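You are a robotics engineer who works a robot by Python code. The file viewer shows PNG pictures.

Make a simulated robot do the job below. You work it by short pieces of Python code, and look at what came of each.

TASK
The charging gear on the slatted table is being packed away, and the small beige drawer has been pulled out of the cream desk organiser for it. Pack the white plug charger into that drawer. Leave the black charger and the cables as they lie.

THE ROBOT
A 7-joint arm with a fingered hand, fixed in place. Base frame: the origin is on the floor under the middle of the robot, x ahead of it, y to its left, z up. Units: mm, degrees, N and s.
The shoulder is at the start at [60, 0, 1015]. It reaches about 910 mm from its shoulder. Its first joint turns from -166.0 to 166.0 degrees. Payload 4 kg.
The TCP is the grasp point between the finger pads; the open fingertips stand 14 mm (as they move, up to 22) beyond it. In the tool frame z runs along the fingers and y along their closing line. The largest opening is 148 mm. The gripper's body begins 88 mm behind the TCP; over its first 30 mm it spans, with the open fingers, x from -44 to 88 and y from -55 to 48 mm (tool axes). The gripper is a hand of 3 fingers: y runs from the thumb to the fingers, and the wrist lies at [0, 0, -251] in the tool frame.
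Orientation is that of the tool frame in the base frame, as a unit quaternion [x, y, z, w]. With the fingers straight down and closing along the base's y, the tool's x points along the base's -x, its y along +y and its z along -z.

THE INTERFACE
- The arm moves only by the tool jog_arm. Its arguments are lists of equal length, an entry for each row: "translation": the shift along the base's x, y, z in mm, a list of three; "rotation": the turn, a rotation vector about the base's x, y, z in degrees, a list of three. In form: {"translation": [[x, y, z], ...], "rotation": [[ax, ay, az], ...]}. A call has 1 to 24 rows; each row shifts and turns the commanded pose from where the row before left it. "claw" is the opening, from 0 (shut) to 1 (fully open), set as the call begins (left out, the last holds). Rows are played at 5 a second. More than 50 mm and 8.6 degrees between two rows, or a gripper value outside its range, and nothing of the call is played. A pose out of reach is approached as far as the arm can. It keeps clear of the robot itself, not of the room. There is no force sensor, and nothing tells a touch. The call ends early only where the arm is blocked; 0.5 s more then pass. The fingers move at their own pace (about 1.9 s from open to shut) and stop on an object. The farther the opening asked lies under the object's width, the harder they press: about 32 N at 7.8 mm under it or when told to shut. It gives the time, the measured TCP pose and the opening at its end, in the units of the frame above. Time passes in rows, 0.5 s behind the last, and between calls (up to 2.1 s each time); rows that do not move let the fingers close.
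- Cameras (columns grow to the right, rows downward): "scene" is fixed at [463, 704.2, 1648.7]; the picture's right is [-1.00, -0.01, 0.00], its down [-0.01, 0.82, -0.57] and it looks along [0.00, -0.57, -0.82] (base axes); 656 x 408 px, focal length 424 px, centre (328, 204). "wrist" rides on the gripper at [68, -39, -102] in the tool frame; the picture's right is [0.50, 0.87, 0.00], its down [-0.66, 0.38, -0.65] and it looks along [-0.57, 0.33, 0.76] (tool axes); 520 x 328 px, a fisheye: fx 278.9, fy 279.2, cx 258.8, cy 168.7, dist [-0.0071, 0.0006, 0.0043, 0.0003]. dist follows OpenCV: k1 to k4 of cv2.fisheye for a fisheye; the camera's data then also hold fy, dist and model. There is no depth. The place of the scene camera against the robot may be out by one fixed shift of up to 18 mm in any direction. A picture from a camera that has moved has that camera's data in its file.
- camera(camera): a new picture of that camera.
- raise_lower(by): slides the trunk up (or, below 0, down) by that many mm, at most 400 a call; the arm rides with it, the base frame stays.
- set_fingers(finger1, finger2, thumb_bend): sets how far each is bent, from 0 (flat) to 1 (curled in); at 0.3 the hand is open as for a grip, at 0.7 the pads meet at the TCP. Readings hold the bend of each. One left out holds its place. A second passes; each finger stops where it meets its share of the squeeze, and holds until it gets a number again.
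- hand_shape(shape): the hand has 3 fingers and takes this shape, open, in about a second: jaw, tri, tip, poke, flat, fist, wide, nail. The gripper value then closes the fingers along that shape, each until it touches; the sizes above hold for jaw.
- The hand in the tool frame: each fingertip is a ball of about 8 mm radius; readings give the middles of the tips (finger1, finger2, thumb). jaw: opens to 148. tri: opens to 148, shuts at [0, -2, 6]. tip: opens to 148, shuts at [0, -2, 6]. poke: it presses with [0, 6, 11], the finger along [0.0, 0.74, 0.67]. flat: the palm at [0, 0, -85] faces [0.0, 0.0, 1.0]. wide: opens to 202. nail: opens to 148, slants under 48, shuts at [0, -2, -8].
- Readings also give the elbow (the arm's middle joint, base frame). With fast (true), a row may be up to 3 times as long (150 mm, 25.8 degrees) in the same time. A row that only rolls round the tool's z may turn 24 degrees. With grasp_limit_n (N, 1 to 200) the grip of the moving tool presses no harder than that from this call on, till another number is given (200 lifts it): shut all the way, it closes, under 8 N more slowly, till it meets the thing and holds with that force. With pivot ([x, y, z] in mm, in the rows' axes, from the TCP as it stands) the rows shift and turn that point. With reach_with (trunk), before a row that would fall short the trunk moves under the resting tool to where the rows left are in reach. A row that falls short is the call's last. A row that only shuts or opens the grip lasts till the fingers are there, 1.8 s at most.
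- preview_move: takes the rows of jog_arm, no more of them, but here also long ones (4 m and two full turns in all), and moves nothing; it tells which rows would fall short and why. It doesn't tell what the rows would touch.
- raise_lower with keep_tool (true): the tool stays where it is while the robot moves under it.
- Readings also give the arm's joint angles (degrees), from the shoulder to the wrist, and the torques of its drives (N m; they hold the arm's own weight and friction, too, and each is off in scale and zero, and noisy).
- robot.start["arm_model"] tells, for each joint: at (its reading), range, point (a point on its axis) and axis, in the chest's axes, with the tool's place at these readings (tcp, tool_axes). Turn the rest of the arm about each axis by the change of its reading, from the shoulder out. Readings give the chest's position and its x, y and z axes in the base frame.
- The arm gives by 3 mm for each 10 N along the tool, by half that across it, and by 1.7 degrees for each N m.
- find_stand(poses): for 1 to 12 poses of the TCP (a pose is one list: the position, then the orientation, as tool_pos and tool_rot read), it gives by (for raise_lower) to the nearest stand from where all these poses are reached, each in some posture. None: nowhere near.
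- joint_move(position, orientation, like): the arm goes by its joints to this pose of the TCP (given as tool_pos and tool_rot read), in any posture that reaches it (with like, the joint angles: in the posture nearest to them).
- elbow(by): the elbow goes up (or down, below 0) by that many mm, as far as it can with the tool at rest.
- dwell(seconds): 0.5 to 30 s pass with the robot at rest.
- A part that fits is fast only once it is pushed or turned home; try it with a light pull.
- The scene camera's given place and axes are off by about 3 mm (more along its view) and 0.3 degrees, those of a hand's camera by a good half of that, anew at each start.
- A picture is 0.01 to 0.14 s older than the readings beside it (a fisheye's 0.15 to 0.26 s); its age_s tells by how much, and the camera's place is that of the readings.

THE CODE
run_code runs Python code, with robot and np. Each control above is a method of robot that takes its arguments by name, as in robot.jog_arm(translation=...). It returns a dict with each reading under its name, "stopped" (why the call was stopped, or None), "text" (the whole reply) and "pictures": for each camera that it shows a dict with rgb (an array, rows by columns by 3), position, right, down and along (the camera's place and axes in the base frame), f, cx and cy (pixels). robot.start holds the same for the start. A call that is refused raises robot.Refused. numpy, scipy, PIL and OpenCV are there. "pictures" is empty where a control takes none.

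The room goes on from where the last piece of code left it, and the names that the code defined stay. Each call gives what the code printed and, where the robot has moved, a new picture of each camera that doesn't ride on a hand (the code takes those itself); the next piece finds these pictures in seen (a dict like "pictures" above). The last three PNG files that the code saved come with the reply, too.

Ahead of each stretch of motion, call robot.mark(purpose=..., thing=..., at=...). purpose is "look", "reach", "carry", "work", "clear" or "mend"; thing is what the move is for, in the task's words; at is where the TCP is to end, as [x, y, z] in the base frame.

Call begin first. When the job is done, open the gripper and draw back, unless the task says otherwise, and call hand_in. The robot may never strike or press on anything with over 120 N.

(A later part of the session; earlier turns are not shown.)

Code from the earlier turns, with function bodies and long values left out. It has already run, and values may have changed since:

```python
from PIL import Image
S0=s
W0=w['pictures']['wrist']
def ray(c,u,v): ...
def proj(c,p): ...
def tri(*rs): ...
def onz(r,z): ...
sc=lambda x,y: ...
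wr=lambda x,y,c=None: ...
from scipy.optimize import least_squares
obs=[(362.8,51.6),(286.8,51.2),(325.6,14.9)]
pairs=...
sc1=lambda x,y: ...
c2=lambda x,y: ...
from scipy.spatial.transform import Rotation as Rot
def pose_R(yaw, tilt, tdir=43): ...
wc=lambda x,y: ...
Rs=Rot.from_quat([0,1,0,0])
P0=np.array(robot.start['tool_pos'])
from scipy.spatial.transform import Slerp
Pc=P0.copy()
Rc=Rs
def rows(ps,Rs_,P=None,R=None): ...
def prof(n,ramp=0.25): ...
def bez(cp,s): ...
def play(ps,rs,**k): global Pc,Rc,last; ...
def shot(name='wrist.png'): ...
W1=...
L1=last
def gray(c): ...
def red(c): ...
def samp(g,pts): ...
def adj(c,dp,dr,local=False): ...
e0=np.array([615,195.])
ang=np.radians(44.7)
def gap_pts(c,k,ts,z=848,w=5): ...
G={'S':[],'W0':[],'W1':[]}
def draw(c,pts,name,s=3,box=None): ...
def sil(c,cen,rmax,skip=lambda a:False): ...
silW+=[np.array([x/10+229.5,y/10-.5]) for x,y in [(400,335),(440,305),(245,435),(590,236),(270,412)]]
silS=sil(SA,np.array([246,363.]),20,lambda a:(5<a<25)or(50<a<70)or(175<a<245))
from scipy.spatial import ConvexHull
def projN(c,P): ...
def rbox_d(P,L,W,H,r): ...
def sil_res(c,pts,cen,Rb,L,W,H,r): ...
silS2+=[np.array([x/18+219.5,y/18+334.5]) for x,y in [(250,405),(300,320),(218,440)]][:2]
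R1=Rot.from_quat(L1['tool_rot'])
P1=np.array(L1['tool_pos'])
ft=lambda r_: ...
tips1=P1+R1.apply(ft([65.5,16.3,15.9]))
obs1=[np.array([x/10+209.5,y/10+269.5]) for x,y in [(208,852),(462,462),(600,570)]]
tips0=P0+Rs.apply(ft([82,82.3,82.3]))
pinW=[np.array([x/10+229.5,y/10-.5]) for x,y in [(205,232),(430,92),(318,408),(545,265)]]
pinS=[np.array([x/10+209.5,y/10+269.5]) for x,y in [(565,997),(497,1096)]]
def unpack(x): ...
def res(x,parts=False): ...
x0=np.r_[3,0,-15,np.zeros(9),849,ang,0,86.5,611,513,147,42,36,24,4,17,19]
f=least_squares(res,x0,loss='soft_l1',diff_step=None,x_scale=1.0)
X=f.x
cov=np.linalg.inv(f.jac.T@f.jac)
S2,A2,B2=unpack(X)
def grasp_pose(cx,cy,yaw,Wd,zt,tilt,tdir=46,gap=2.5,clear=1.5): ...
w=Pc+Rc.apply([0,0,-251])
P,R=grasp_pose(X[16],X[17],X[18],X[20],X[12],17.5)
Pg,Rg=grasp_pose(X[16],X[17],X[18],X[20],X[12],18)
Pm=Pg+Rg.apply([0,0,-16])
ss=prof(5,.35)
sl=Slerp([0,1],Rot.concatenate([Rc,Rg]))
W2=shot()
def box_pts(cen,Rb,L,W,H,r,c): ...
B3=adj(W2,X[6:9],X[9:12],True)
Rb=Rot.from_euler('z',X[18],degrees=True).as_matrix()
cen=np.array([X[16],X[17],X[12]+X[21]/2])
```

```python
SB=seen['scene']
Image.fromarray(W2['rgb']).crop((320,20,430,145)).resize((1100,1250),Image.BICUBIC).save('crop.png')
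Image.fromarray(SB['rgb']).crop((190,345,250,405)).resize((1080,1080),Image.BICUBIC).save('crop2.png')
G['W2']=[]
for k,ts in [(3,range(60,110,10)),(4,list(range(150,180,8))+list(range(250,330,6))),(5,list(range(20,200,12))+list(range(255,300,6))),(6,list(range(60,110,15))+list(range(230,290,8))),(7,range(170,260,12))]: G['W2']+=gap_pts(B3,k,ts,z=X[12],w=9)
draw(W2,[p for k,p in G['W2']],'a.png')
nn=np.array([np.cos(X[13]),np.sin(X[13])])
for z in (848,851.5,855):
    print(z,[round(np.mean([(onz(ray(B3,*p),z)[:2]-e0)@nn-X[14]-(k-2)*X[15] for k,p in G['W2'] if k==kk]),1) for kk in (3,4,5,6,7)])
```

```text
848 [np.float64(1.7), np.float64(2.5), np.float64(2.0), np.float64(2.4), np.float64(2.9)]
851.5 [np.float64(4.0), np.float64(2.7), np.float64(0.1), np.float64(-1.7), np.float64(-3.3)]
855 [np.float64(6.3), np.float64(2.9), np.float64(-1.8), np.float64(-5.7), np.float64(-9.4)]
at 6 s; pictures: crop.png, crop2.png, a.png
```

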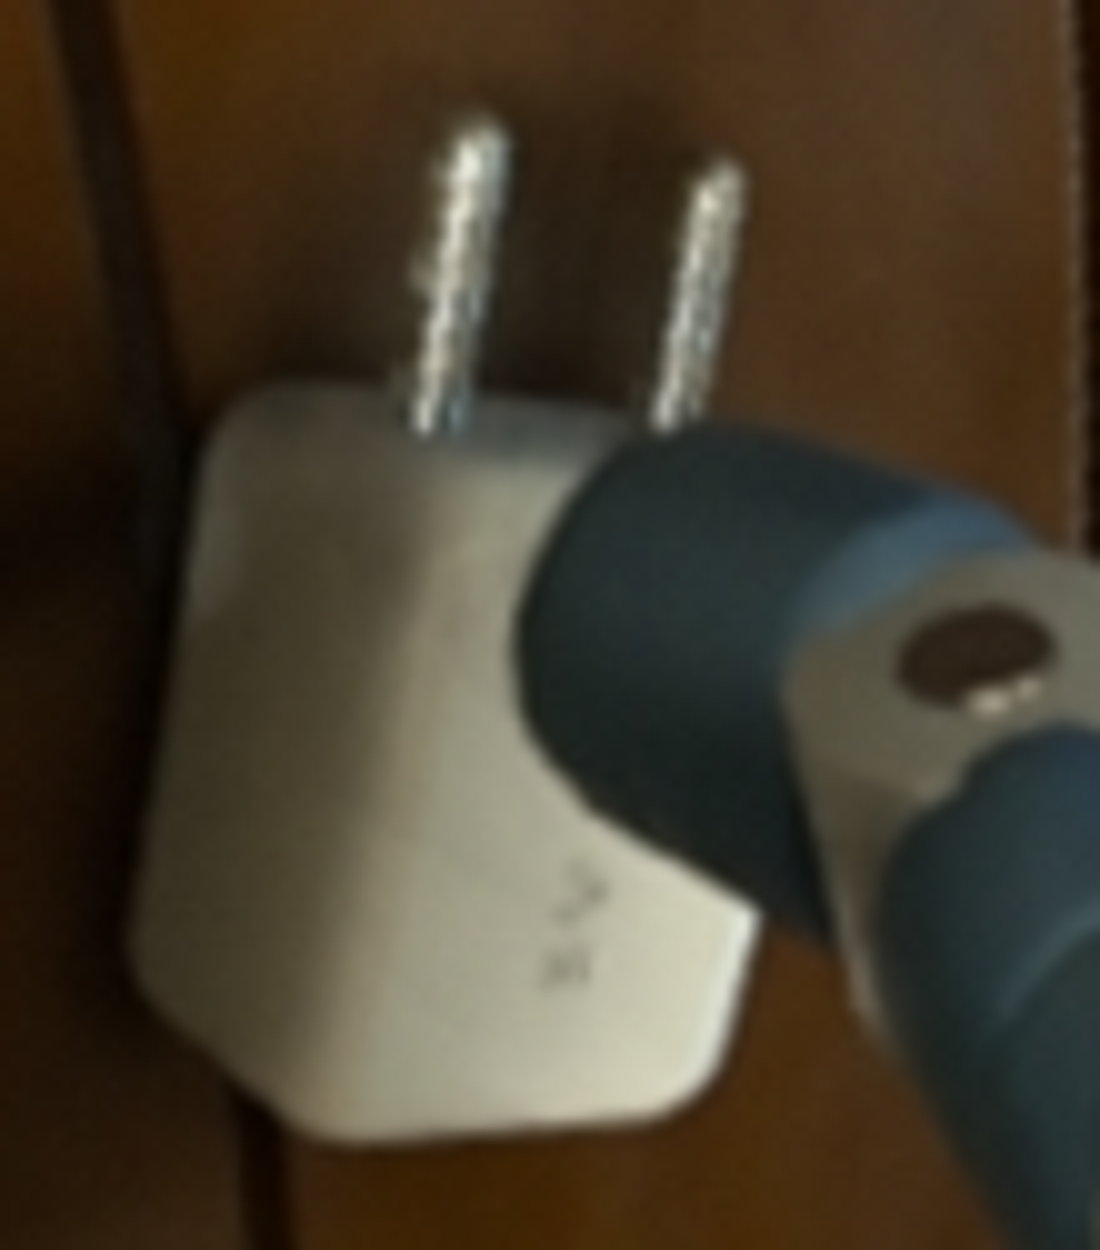

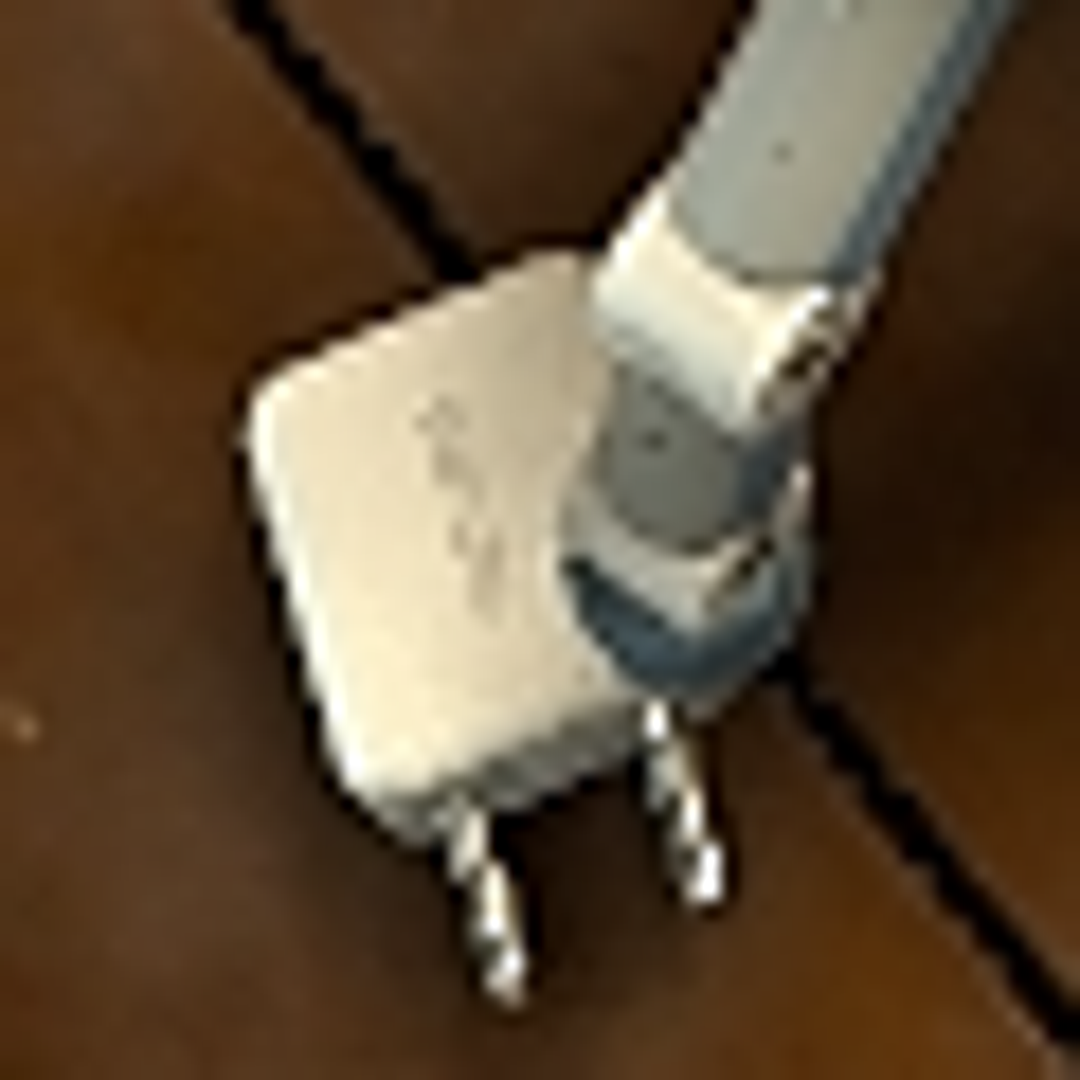

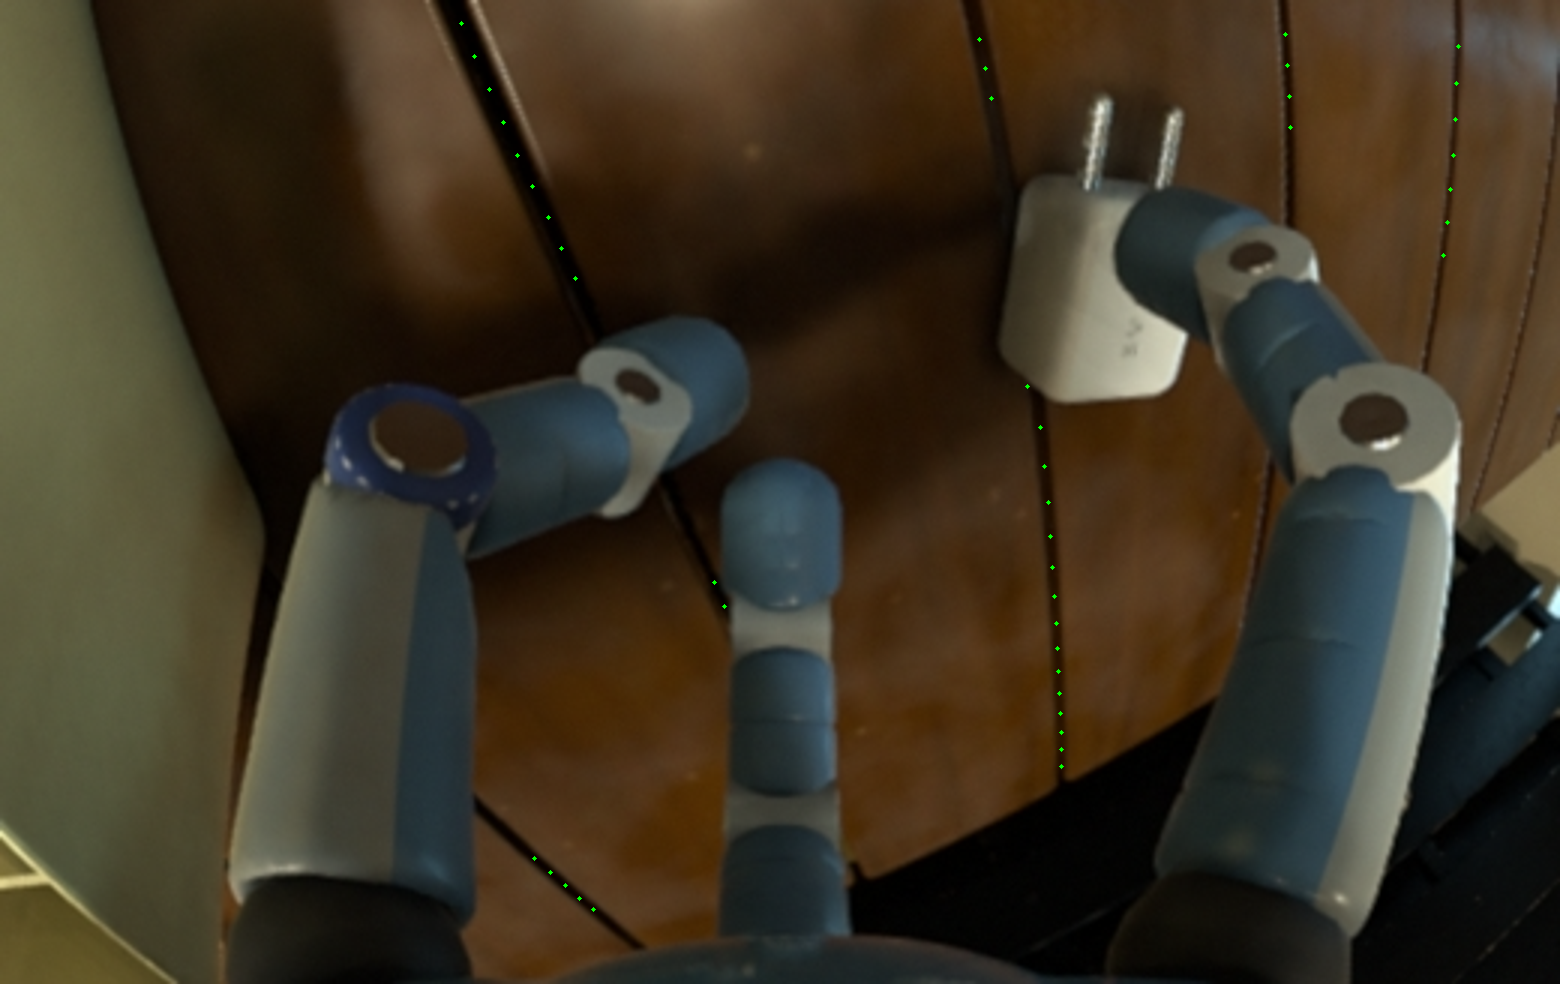

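```python
W2b=robot.camera(camera='wrist')['pictures']['wrist'];SB2=robot.camera(camera='scene')['pictures']['scene']
print(W2b['position'],np.abs(W2b['rgb'].astype(float)-W2['rgb']).mean())
B3b=adj(W2b,X[6:9],X[9:12],True)
G['W2']=[]
for k,ts in [(3,range(60,110,10)),(4,list(range(150,180,8))+list(range(250,330,6))),(5,list(range(20,200,12))+list(range(255,300,6))),(6,list(range(60,110,15))+list(range(230,290,8))),(7,range(170,260,12))]: G['W2']+=gap_pts(B3b,k,ts,z=X[12],w=9)
for z in (848,851.5,855):
    print(z,[round(float(np.mean([(onz(ray(B3b,*p),z)[:2]-e0)@nn-X[14]-(k-2)*X[15] for k,p in G['W2'] if k==kk])),1) for kk in (3,4,5,6,7)])
Image.fromarray(W2b['rgb']).crop((320,20,430,145)).resize((1100,1250),Image.BICUBIC).save('crop.png')
Image.fromarray(SB2['rgb']).crop((190,345,250,405)).resize((1080,1080),Image.BICUBIC).save('crop2.png')
```

```text
[535.2 534.4 989.8] 0.8220919324577861
848 [1.7, 2.5, 2.0, 2.4, 2.9]
851.5 [4.0, 2.7, 0.1, -1.7, -3.3]
855 [6.3, 2.9, -1.8, -5.7, -9.4]
at 6 s; pictures: crop.png, crop2.png
```

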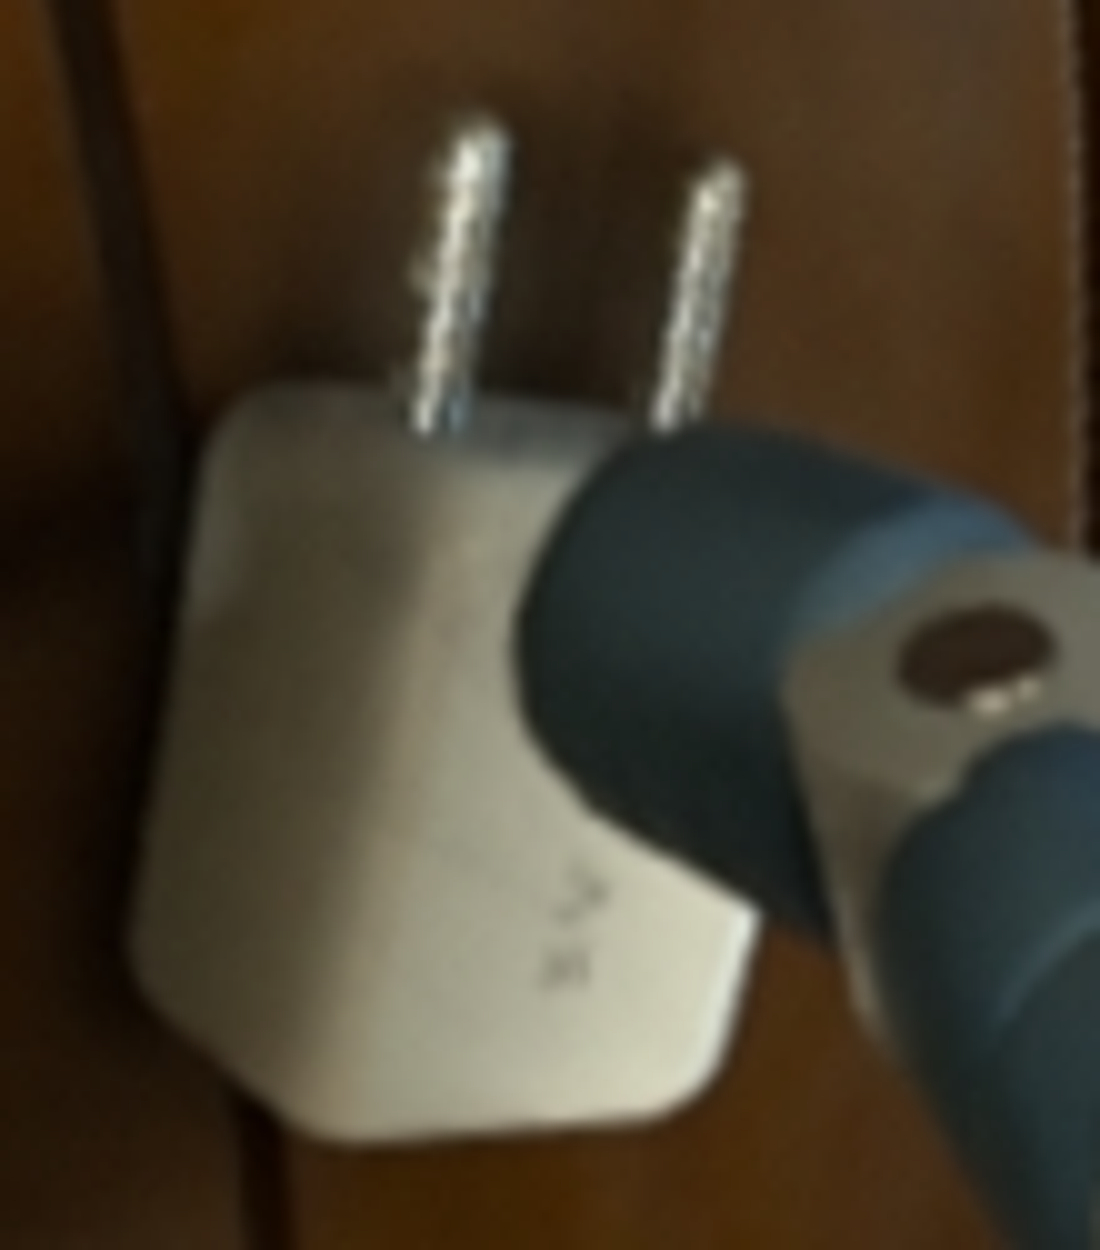

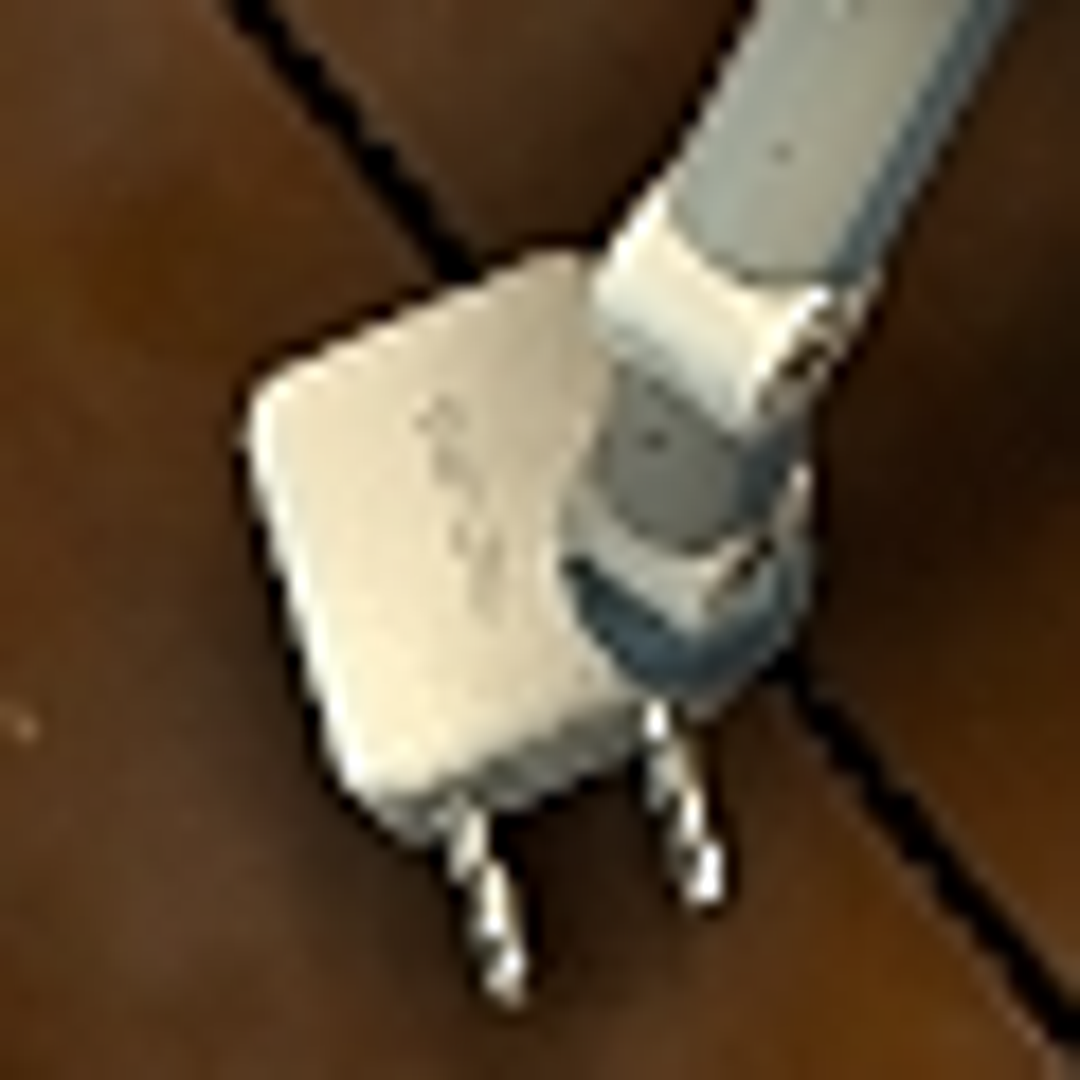

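```python
cw=lambda L:[np.array([x/10+319.5,y/10+19.5]) for x,y in L]
cs=lambda L:[np.array([x/18+189.5,y/18+344.5]) for x,y in L]
silW2=cw([(290,381),(350,384),(570,405),(240,398),(205,450),(187,570),(165,700),(145,830),(128,930),(142,992),(200,1052),(260,1103),(305,1135),(350,1145),(450,1137),(560,1128),(650,1120),(700,1100),(724,1060),(742,985),(757,925)])
silS3=cs([(555,250),(480,280),(400,320),(320,358),(262,390),(248,435),(272,520),(298,610),(325,700),(350,780),(420,840),(520,805),(590,768)])
pinW2=cw([(480,140),(722,185),(438,428),(676,425)]);pinS2=cs([(705,878),(505,972)])
def unpack2(x):
    S=adj(S0,x[0:3],x[3:6]);cams=[]
    for i,c in enumerate((W0,W1,W2b)):
        e=x[28+6*i:34+6*i];cams.append(adj(adj(c,x[6:9],x[9:12],True),e[:3],e[3:]))
    return [S]+cams
def res2(x,parts=False):
    S,A,B,C=unpack2(x);z,a,off,spp=x[12:16];cx,cy,yaw,L,W,H,r,pl,ps_=x[16:25]
    nn=np.array([np.cos(a),np.sin(a)]);R={}
    for nm,c,sg in (('S',S,1.2),('W0',A,2.0),('W1',B,1.0),('W2',C,1.0)):
        rr=[]
        for k,p in G[nm]:
            o,dd=ray(c,*p);q=o+dd*(z-o[2])/dd[2];rr.append(((q[:2]-e0)@nn-off-(k-2)*spp)/sg)
        R[nm]=np.array(rr)*.6
    for tag,(cx,cy,yaw),cam,sw,s_,pw,p_ in (('a',x[16:19],B,silW,silS2,pinW,pinS),('b',x[25:28],C,silW2,silS3,pinW2,pinS2)):
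        Rb=Rot.from_euler('z',yaw,degrees=True).as_matrix();cen=np.array([cx,cy,z+H/2])
        R['silW'+tag]=sil_res(cam,sw,cen,Rb,L,W,H,r)/.5
        R['silS'+tag]=sil_res(S,s_,cen,Rb,L,W,H,r)/1.2
        pins=cen+np.array([[L/2+pl,ps_/2,0],[L/2+pl,-ps_/2,0],[L/2,ps_/2,0],[L/2,-ps_/2,0]])@Rb.T
        R['pinW'+tag]=((projN(cam,pins)-pw)/np.array([.7,.7,1.5,1.5])[:,None]).ravel();R['pinS'+tag]=(projN(S,pins[:2])-p_).ravel()/.5
    R['t0']=(projN(S,tips0)-obs).ravel()/.8;R['t1']=(projN(S,tips1)-obs1).ravel()/1.2
    R['pr']=np.r_[x[0:3]/10,x[3:6]/.3,x[6:9]/1.5,x[9:12]/.2,(ps_-19)/.5]
    R['pe']=x[28:46]/np.tile([.8,.8,.8,.15,.15,.15],3)
    pp=[]
    for a_,b_ in pairs[1:4]:
        o1,d1=ray(S,a_[0]/5+199.5,a_[1]/5+159.5);o2,d2=wr(*b_,A);n_=np.cross(d1,d2);pp.append((o1-o2)@n_/np.linalg.norm(n_)/2)
    R['pp']=np.array(pp)
    return R if parts else np.concatenate(list(R.values()))
f=least_squares(res2,np.r_[X,660,535,113,np.zeros(18)],loss='soft_l1')
Y=f.x;cov=np.linalg.inv(f.jac.T@f.jac)
for nm,v,sd in zip('sx sy sz sa sb sc wx wy wz wa wb wc z ang off sp cx cy yaw L W H r pl ps cx2 cy2 yaw2'.split(),Y,np.sqrt(np.diag(cov))):print(nm,round(v,2),'+-',round(sd,2))
print(Y[28:].round(2))
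for k,v in res2(Y,True).items():print(k,np.sqrt((v**2).mean()).round(2))
S2,A2,B2,C2=unpack2(Y)
print(np.hypot(Y[25]-60,Y[26]),np.degrees(np.arctan2(Y[26],Y[25]-60)))
# finger joint pins (dark caps) in the wrist picture -> position in the finger's plane
def tool_ray(u,v):
    c=dict(W0);c=adj(c,Y[6:9],Y[9:12],True);o,dd=wr(u,v,c);return Rs.inv().apply(o-P0),Rs.inv().apply(dd)
def in_plane(u,v,angle,side):
    o,dd=tool_ray(u,v);e=np.array([np.cos(np.radians(angle)),np.sin(np.radians(angle)),0]);m=np.array([-e[1],e[0],0])
    s=np.sign(o@m)*side;t=(s-o@m)/(dd@m);p=o+t*dd;return round(float(p@e),1),round(float(p[2]),1)
for nm,a,j2,j3 in [('thumb r82',270,(228,413),(272,237)),('thumb r16',270,(420,437),(638,385)),('f1 r82',30,(1347,418),(1291,241)),('f1 r65',30,(1373,420),(1253,257))]:
    print(nm,in_plane(*j2,a,11),in_plane(*j3,a,10))
```

```text
sx 0.34 +- 2.94
sy -0.3 +- 3.04
sz -14.32 +- 3.54
sa -0.1 +- 0.26
sb -0.13 +- 0.2
sc -0.12 +- 0.13
wx -1.0 +- 1.22
wy 1.21 +- 1.44
wz -0.27 +- 1.35
wa -0.0 +- 0.15
wb -0.01 +- 0.14
wc -0.1 +- 0.16
z 849.54 +- 2.39
ang 0.78 +- 0.0
off -0.12 +- 1.07
sp 86.0 +- 0.44
cx 610.65 +- 1.17
cy 513.63 +- 1.2
yaw 148.42 +- 0.38
L 43.26 +- 0.49
W 36.42 +- 0.37
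H 26.98 +- 0.66
r 6.53 +- 0.6
pl 16.12 +- 0.35
ps 19.11 +- 0.35
cx2 657.24 +- 1.33
cy2 534.71 +- 1.3
yaw2 114.4 +- 0.55
[-0.26  0.03  0.04  0.04  0.05 -0.    0.14  0.23 -0.81  0.05 -0.09 -0.06
 -0.36 -1.9   0.93 -0.1   0.02  0.01]
S 0.21
W0 0.06
W1 0.12
W2 0.31
silWa 0.28
silSa 0.21
pinWa 0.36
pinSa 0.27
silWb 0.33
silSb 0.29
pinWb 0.77
pinSb 0.4
t0 0.55
t1 1.19
pr 0.55
pe 0.73
pp 0.74
801.6256356950252 41.83804521862115
thumb r82 (64.1, -50.4) (75.9, -20.4)
thumb r16 (46.9, -43.0) (26.9, -17.7)
f1 r82 (63.8, -50.6) (74.9, -19.7)
f1 r65 (65.9, -52.2) (69.3, -19.6)
at 6 s; pictures: none, as the robot has not moved
```

```python
ZT=849.5
def wdist(P,R): return np.linalg.norm(P+R.apply([0,0,-251])-[60,0,1013.6])
def tipsT(rf,zf,rn=16):
    T=ft([rf,rn,rn]);T[0,2]=zf;return T
def grasp_pose2(cx,cy,yaw,Wd,zt,tilt,tdir,far=(45,14.5),gap=2.5,clear=1.0):
    u=np.array([np.cos(np.radians(yaw-90)),np.sin(np.radians(yaw-90)),0]);v=np.array([-u[1],u[0],0])
    T=tipsT(*far);yy=yaw-90-150
    for _ in range(8):
        R=pose_R(yy,tilt,tdir);w=R.apply(T[2]-T[1]);yy+=yaw-np.degrees(np.arctan2(w[1],w[0]))
    t=R.apply(T);M=(t[1]+t[2])/2
    P=np.array([cx,cy,0])-(Wd/2+8+gap)*u-M
    P-=v*((P+.3*t[0]+.7*M-[cx,cy,0])@v)
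    P[2]=zt+8+clear-t[1:,2].min()
    q=P+t-[cx,cy,zt]
    return P,R,np.c_[q@u,q@v,q[:,2]]
for tdir in (24.4,30,36,42):
    for tilt in np.arange(26,36,.25):
        P,R,q=grasp_pose2(Y[25],Y[26],Y[27],Y[20],ZT,tilt,tdir)
        if wdist(P,R)<659.5:break
    print(tdir,tilt,P.round(1),q.round(1).tolist())
```

```text
24.4 31.25 [634.5 524.4 867.8] [[21.0, -0.0, 29.2], [-28.7, -13.9, 9.0], [-28.7, 13.9, 9.0]]
30 30.25 [634.7 524.3 868.5] [[21.4, -0.8, 29.0], [-28.7, -13.5, 9.0], [-28.7, 14.2, 10.6]]
36 29.75 [635.  524.2 869.2] [[21.7, -1.5, 28.8], [-28.7, -13.1, 9.0], [-28.7, 14.4, 12.2]]
42 29.5 [635.2 524.  869.8] [[22.1, -2.1, 28.5], [-28.7, -12.8, 9.0], [-28.7, 14.5, 13.7]]
at 6 s; pictures: none, as the robot has not moved
```

```python
Pg,Rg,q=grasp_pose2(Y[25],Y[26],Y[27],Y[20],ZT,30,35);print(Pg,q.round(1),wdist(Pg,Rg))
Ph=Pg+Rg.apply([0,0,-24])
ss=prof(8,.3);sl=Slerp([0,1],Rot.concatenate([Rc,Rg]))
ps=[Pc+(Ph-Pc)*s+np.array([0,0,5])*np.sin(np.pi*s) for s in ss];rs=[sl(min(s,1)) for s in ss]
cenB=np.array([Y[25],Y[26],ZT+13.5]);RbB=Rot.from_euler('z',Y[27],degrees=True).as_matrix()
for p,r in zip(ps,rs): print(round(wdist(p,r),1),(rbox_d((p+r.apply(ft([65.5,16,16]))-cenB)@RbB,43.3,36.4,27,4)-8).round(1))
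T,A=rows(ps,rs);pv=robot.preview_move(translation=T,rotation=A);print(pv['text'],np.linalg.norm(A,axis=1).max())
if 'every row is in reach' in pv['text']:
    robot.mark(purpose='mend',thing='white plug charger',at=[float(v) for v in Ph])
    play(ps,rs)
    L3=robot.set_fingers(finger1=0.14);print(L3['text'])
    W3=shot()
    draw(W3,box_pts(cenB,RbB,*Y[19:23],adj(W3,Y[6:9],Y[9:12],True)),'wrist.png')
```

```text
[634.90491351 524.16288889 869.06926604] [[ 21.6  -1.4  29. ]
 [-28.7 -13.2   9. ]
 [-28.7  14.4  11.9]] 657.7624664352322
656.8 [17.1 46.4 59.9]
655.5 [20.1 43.  55.1]
653.5 [25.6 37.7 47.4]
651.6 [29.5 32.2 39.6]
650.1 [31.7 26.4 31.6]
649.0 [32.6 20.3 23.2]
648.7 [33.  16.5 17.8]
648.7 [33.1 15.2 16. ]
every row is in reach
fingertips at the last pose, as now bent (base frame): [[680.0, 538.0, 919.0], [626.0, 503.0, 880.0], [616.0, 527.0, 883.0]] 6.621121518105777
t: 8.3
tool_pos: [625.3, 516.1, 888.8]
tool_rot: [0.866, 0.428, 0.256, -0.036]
finger_gap: 59.4
shape: fingers
bend: [0.39, 0.66, 0.66]
fingertips: [[56.9, 33.2, 4.2], [-13.9, 7.7, 5.6], [0.6, -15.9, 6.0]]
joint angles: [-47.9, 63.5, -12.5, 38.3, 7.7, 49.2, 79.1]
joint torques: [-0.39, -21.44, -1.35, -6.22, -0.15, -0.68, -0.02]
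elbow: [279.7, 229.0, 1130.7]
joints allow a turn about the tool's z of: [100.0, -270.0]
trunk travel left (down, up): [-450.0, 140.0]
chest position: [0.0, 0.4, 1013.4]
chest axes: [[1.0, 0.0, -0.0001], [0.0, 1.0, -0.0002], [0.0001, 0.0002, 1.0]]
cmd [625.1 517.3 889.9] err [ 0.2 -1.2 -1.1] [-0.22 -0.11 -0.27]
t: 9.5
tool_pos: [625.0, 515.1, 890.2]
tool_rot: [0.865, 0.43, 0.256, -0.036]
finger_gap: 83.7
shape: fingers
bend: [0.24, 0.66, 0.66]
fingertips: [[78.2, 45.0, 0.4], [-13.9, 7.7, 5.6], [0.6, -15.9, 6.0]]
joint angles: [-47.9, 63.5, -12.5, 38.1, 7.7, 49.3, 79.0]
joint torques: [0.21, -21.12, -1.39, -6.27, -0.11, -0.61, 0.05]
elbow: [279.7, 229.0, 1130.7]
trunk travel left (down, up): [-450.0, 140.0]
chest position: [0.0, 0.4, 1013.4]
chest axes: [[1.0, 0.0, -0.0001], [0.0, 1.0, -0.0002], [0.0001, 0.0002, 1.0]]
at 9 s; pictures: scene, wrist.png
```

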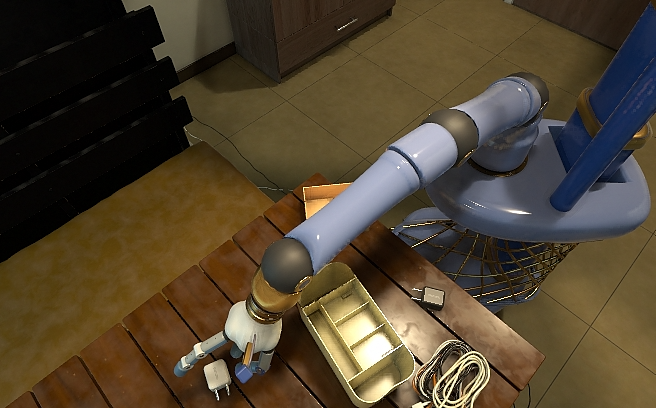

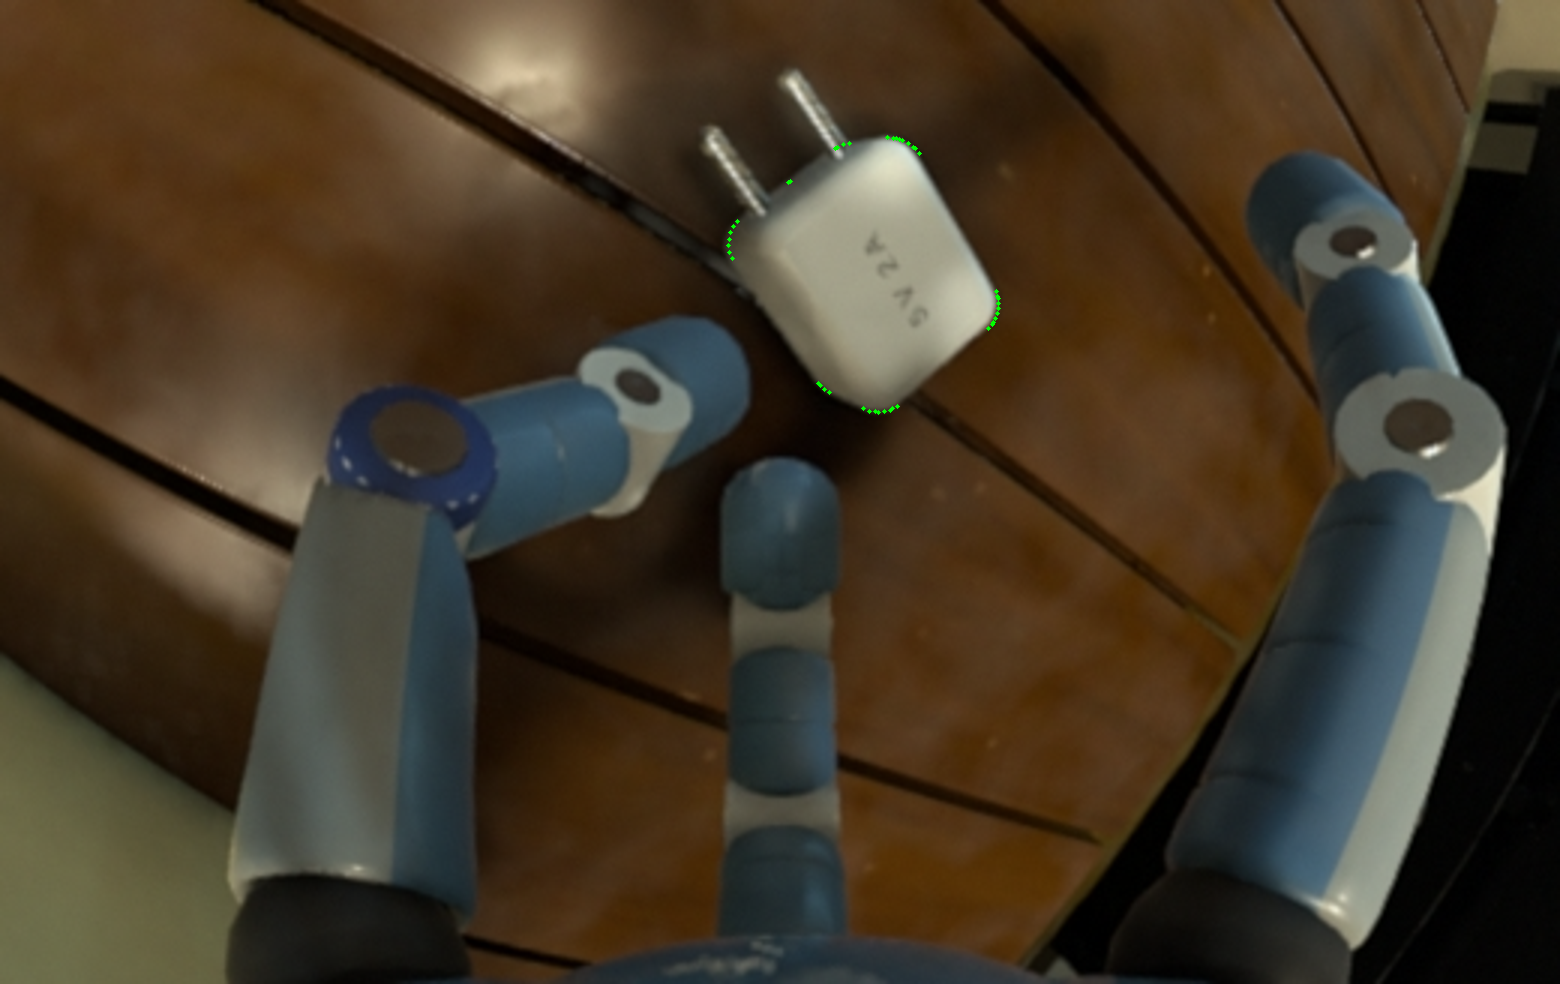

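```python
W3b=shot('a.png')
print(np.abs(W3b['rgb'].astype(float)-W3['rgb']).mean())
r=robot.preview_move(translation=[[0,0,0]],rotation=[[0,0,0]]);print(r['text'])
tp=np.array(r['fingertips at the last pose, as now bent (base frame)'])
print(Rc.inv().apply(tp-Pc).round(1))
Image.fromarray(seen['scene']['rgb']).crop((160,270,310,408)).resize((1200,1104),Image.BICUBIC).save('crop2.png')
```

```text
2.2514344903064414
every row is in reach
fingertips at the last pose, as now bent (base frame): [[699.0, 545.0, 934.0], [626.0, 503.0, 880.0], [616.0, 527.0, 883.0]]
[[ 78.   45.7  -0. ]
 [-14.6   8.2   4.8]
 [ -0.8 -14.1   5. ]]
at 9 s; pictures: scene, a.png, crop2.png
```

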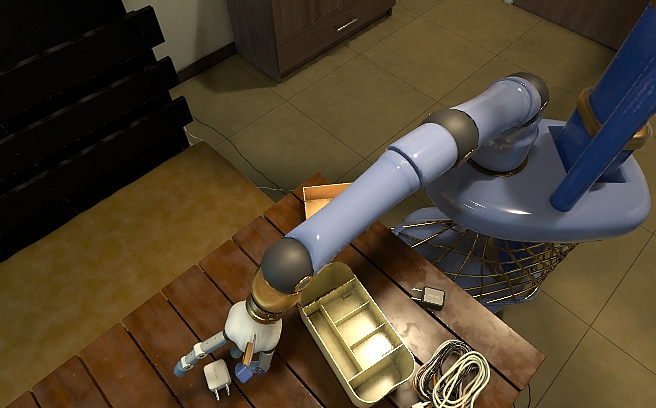

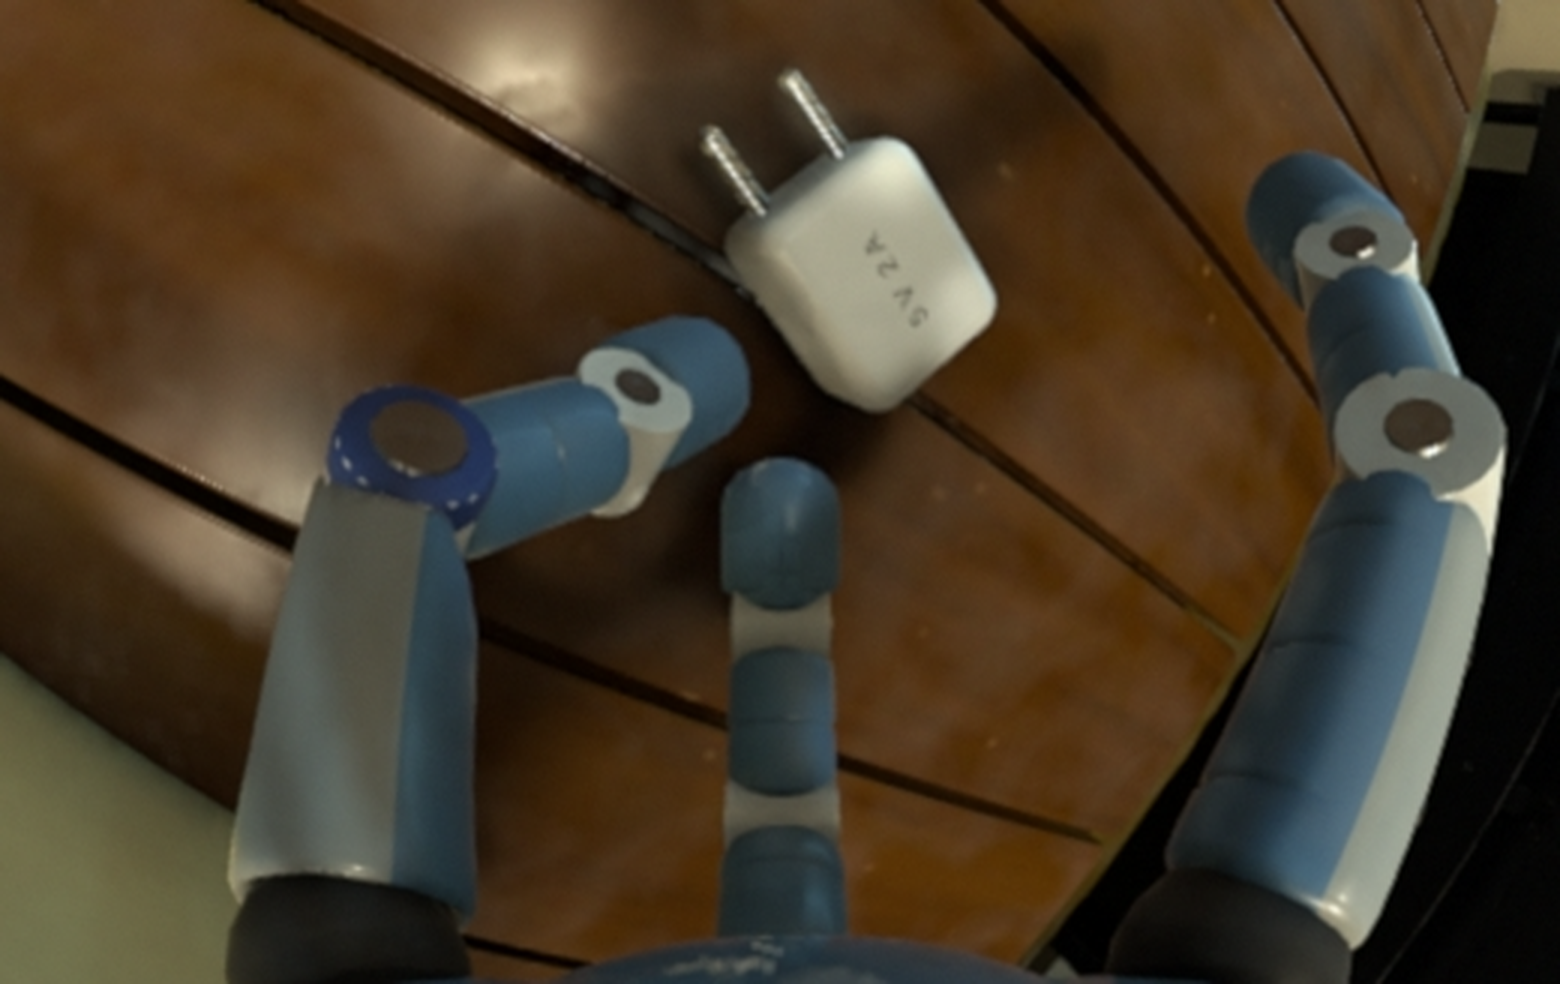

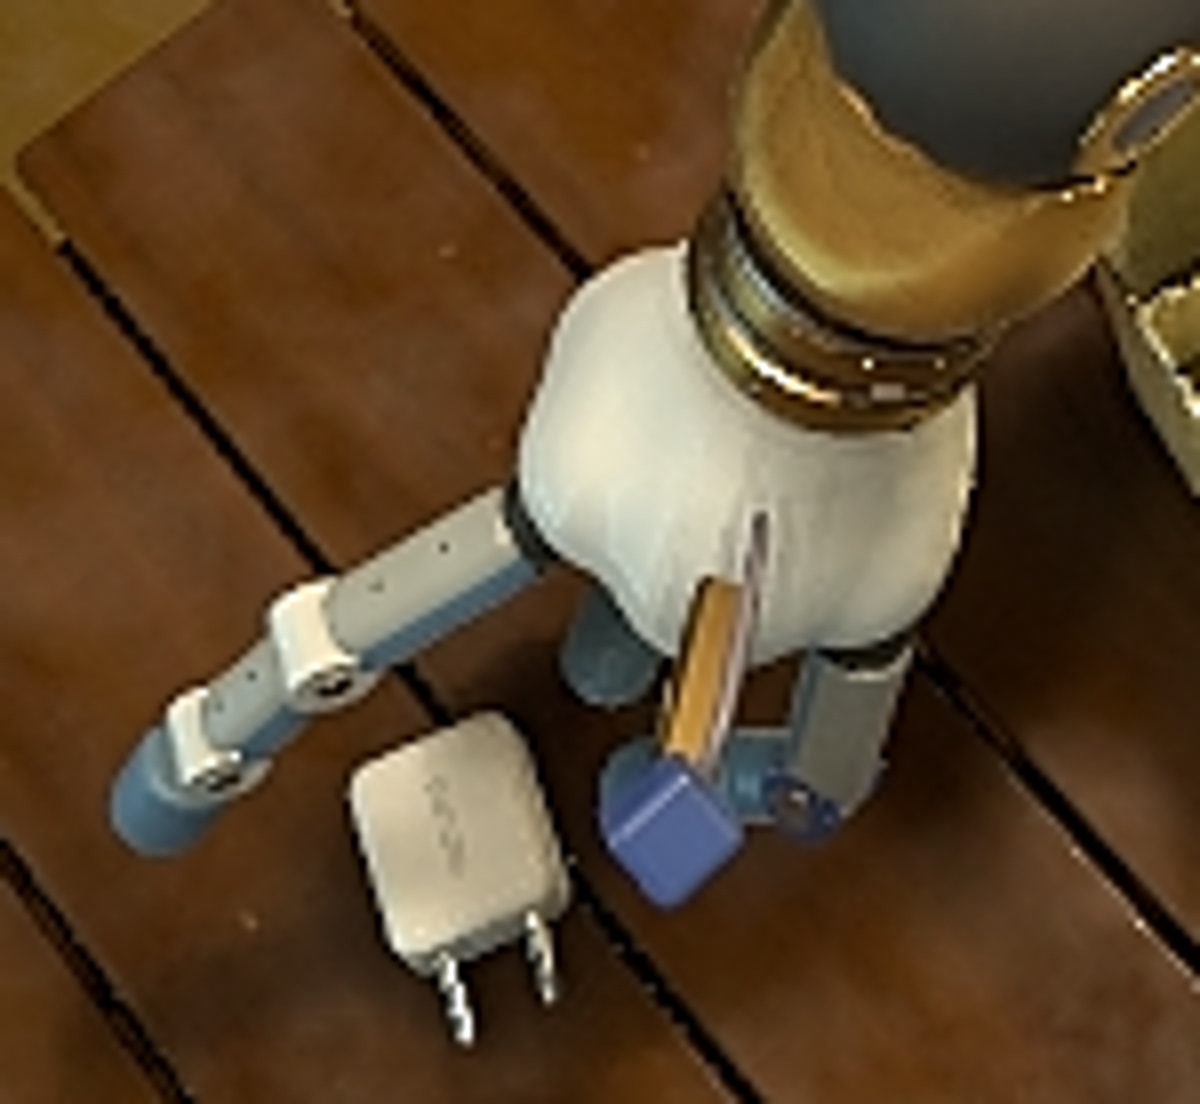

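```python
D3=adj(W3b,Y[6:9],Y[9:12],True)
G['W3']=[]
for k,ts in [(4,list(range(120,225,8))+list(range(305,380,8))),(5,list(range(30,230,10))+list(range(305,420,8))),(6,range(140,330,10)),(7,range(190,260,12))]: G['W3']+=gap_pts(D3,k,ts,z=Y[12],w=9)
silW3=sil(W3b,np.array([288,91.]),58,lambda a:195<a<285)
silW3+=[np.array([x/3-.5,y/3-.5]) for x,y in [(800,176),(740,220),(866,139)]]
pinW3=[np.array([x/3-.5,y/3-.5]) for x,y in [(712,136),(790,79),(762,214),(840,157)]]
def unpack3(x):
    e=x[46:52];return adj(adj(W3b,x[6:9],x[9:12],True),e[:3],e[3:])
def res3(x,parts=False):
    R=res2(x[:46],True);c=unpack3(x);z,a,off,spp=x[12:16];L,W,H,r,pl,ps_=x[19:25];cx,cy,yaw=x[25:28]
    nn=np.array([np.cos(a),np.sin(a)]);rr=[]
    for k,p in G['W3']:
        o,dd=ray(c,*p);q=o+dd*(z-o[2])/dd[2];rr.append(((q[:2]-e0)@nn-off-(k-2)*spp))
    R['W3']=np.array(rr)*.5
    Rb=Rot.from_euler('z',yaw,degrees=True).as_matrix();cen=np.array([cx,cy,z+H/2])
    R['sil3']=sil_res(c,silW3,cen,Rb,L,W,H,r)/.5
    pins=cen+np.array([[L/2+pl,ps_/2,0],[L/2+pl,-ps_/2,0],[L/2,ps_/2,0],[L/2,-ps_/2,0]])@Rb.T
    R['pin3']=((projN(c,pins)-pinW3)/np.array([.8,.8,1.5,1.5])[:,None]).ravel()
    R['pe3']=x[46:52]/np.array([.8,.8,.8,.15,.15,.15])
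    return R if parts else np.concatenate(list(R.values()))
f=least_squares(res3,np.r_[Y,np.zeros(6)],loss='soft_l1',max_nfev=25)
Z=f.x;cov=np.linalg.inv(f.jac.T@f.jac)
print([(nm,round(float(v),2),round(float(sd),2)) for nm,v,sd in zip('sx sy sz sa sb sc wx wy wz wa wb wc z ang off sp cx cy yaw L W H r pl ps cx2 cy2 yaw2'.split(),Z,np.sqrt(np.diag(cov)))])
print(Z[28:].round(2));print({k:float(np.sqrt((v**2).mean()).round(2)) for k,v in res3(Z,True).items()})
draw(W3b,[p for k,p in G['W3']]+silW3+pinW3,'a.png')
def grasp_len(cx,cy,yaw,L,zt,tilt,tdir,rp=12,rt=53,gap=2.5,clear=1.0):
    v=np.array([np.cos(np.radians(yaw)),np.sin(np.radians(yaw)),0]);u=np.array([v[1],-v[0],0])
    T=ft([rp,rp,rt]);yy=yaw-270
    for _ in range(10):
        R=pose_R(yy,tilt,tdir);t=R.apply(T);M=(t[0]+t[1])/2
        a1=np.degrees(np.arctan2(*(t[2]-M)[[1,0]]));a2=np.degrees(np.arctan2(*(t[0]-t[1])[[1,0]]))+90
        yy+=yaw-(a1+a2)/2
    P=np.array([cx,cy,0])-(L/2+8+gap)*v-M
    P-=u*((P+.75*t[2]+.25*M-[cx,cy,0])@u)
    P[2]=zt+8+clear-t[:,2].min()
    q=P+t-[cx,cy,zt]
    return P,R,np.c_[q@u,q@v,q[:,2]]
for tdir in (30,34,38,42):
    for tilt in np.arange(26,40,.25):
        P,R,q=grasp_len(Z[25],Z[26],Z[27],Z[19],Z[12],tilt,tdir)
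        if wdist(P,R)<658.5:break
    print(tdir,tilt,P.round(1),q.round(1).tolist())
```

```text
[('sx', 0.55, 2.88), ('sy', 0.04, 2.96), ('sz', -14.41, 3.35), ('sa', -0.08, 0.25), ('sb', -0.1, 0.2), ('sc', -0.13, 0.13), ('wx', -0.92, 1.09), ('wy', 1.05, 1.28), ('wz', -0.3, 1.33), ('wa', 0.02, 0.14), ('wb', 0.0, 0.13), ('wc', -0.1, 0.15), ('z', 849.58, 2.15), ('ang', 0.78, 0.0), ('off', -0.12, 0.94), ('sp', 85.97, 0.41), ('cx', 610.5, 1.06), ('cy', 513.73, 1.03), ('yaw', 148.41, 0.39), ('L', 43.0, 0.43), ('W', 36.34, 0.34), ('H', 26.73, 0.56), ('r', 6.26, 0.5), ('pl', 16.37, 0.3), ('ps', 18.97, 0.33), ('cx2', 657.29, 1.19), ('cy2', 534.98, 1.09), ('yaw2', 115.01, 0.38)]
[-0.22  0.05  0.07  0.02  0.05  0.   -0.05  0.16 -0.89  0.04 -0.1  -0.06
 -0.45 -1.79  1.01 -0.13 -0.02 -0.01  0.28 -0.01  0.01  0.05  0.05  0.02]
{'S': 0.21, 'W0': 0.07, 'W1': 0.11, 'W2': 0.33, 'silWa': 0.29, 'silSa': 0.22, 'pinWa': 0.46, 'pinSa': 0.35, 'silWb': 0.33, 'silSb': 0.27, 'pinWb': 0.88, 'pinSb': 0.52, 't0': 0.56, 't1': 1.19, 'pr': 0.53, 'pe': 0.74, 'pp': 0.74, 'W3': 0.23, 'sil3': 0.92, 'pin3': 0.63, 'pe3': 0.26}
30 33.75 [665.9 510.  869.6] [[9.4, -32.1, 20.5], [-8.0, -31.9, 9.0], [-0.2, 26.9, 17.6]]
34 33.5 [666.5 510.  869.8] [[9.9, -32.2, 20.3], [-7.5, -31.8, 9.0], [-0.4, 26.8, 19.7]]
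38 33.5 [667.  510.  869.9] [[10.5, -32.3, 20.2], [-7.0, -31.7, 9.0], [-0.6, 26.5, 21.8]]
42 33.5 [667.6 509.9 870. ] [[11.0, -32.4, 20.0], [-6.6, -31.6, 9.0], [-0.7, 26.2, 23.9]]
at 9 s; pictures: a.png
```

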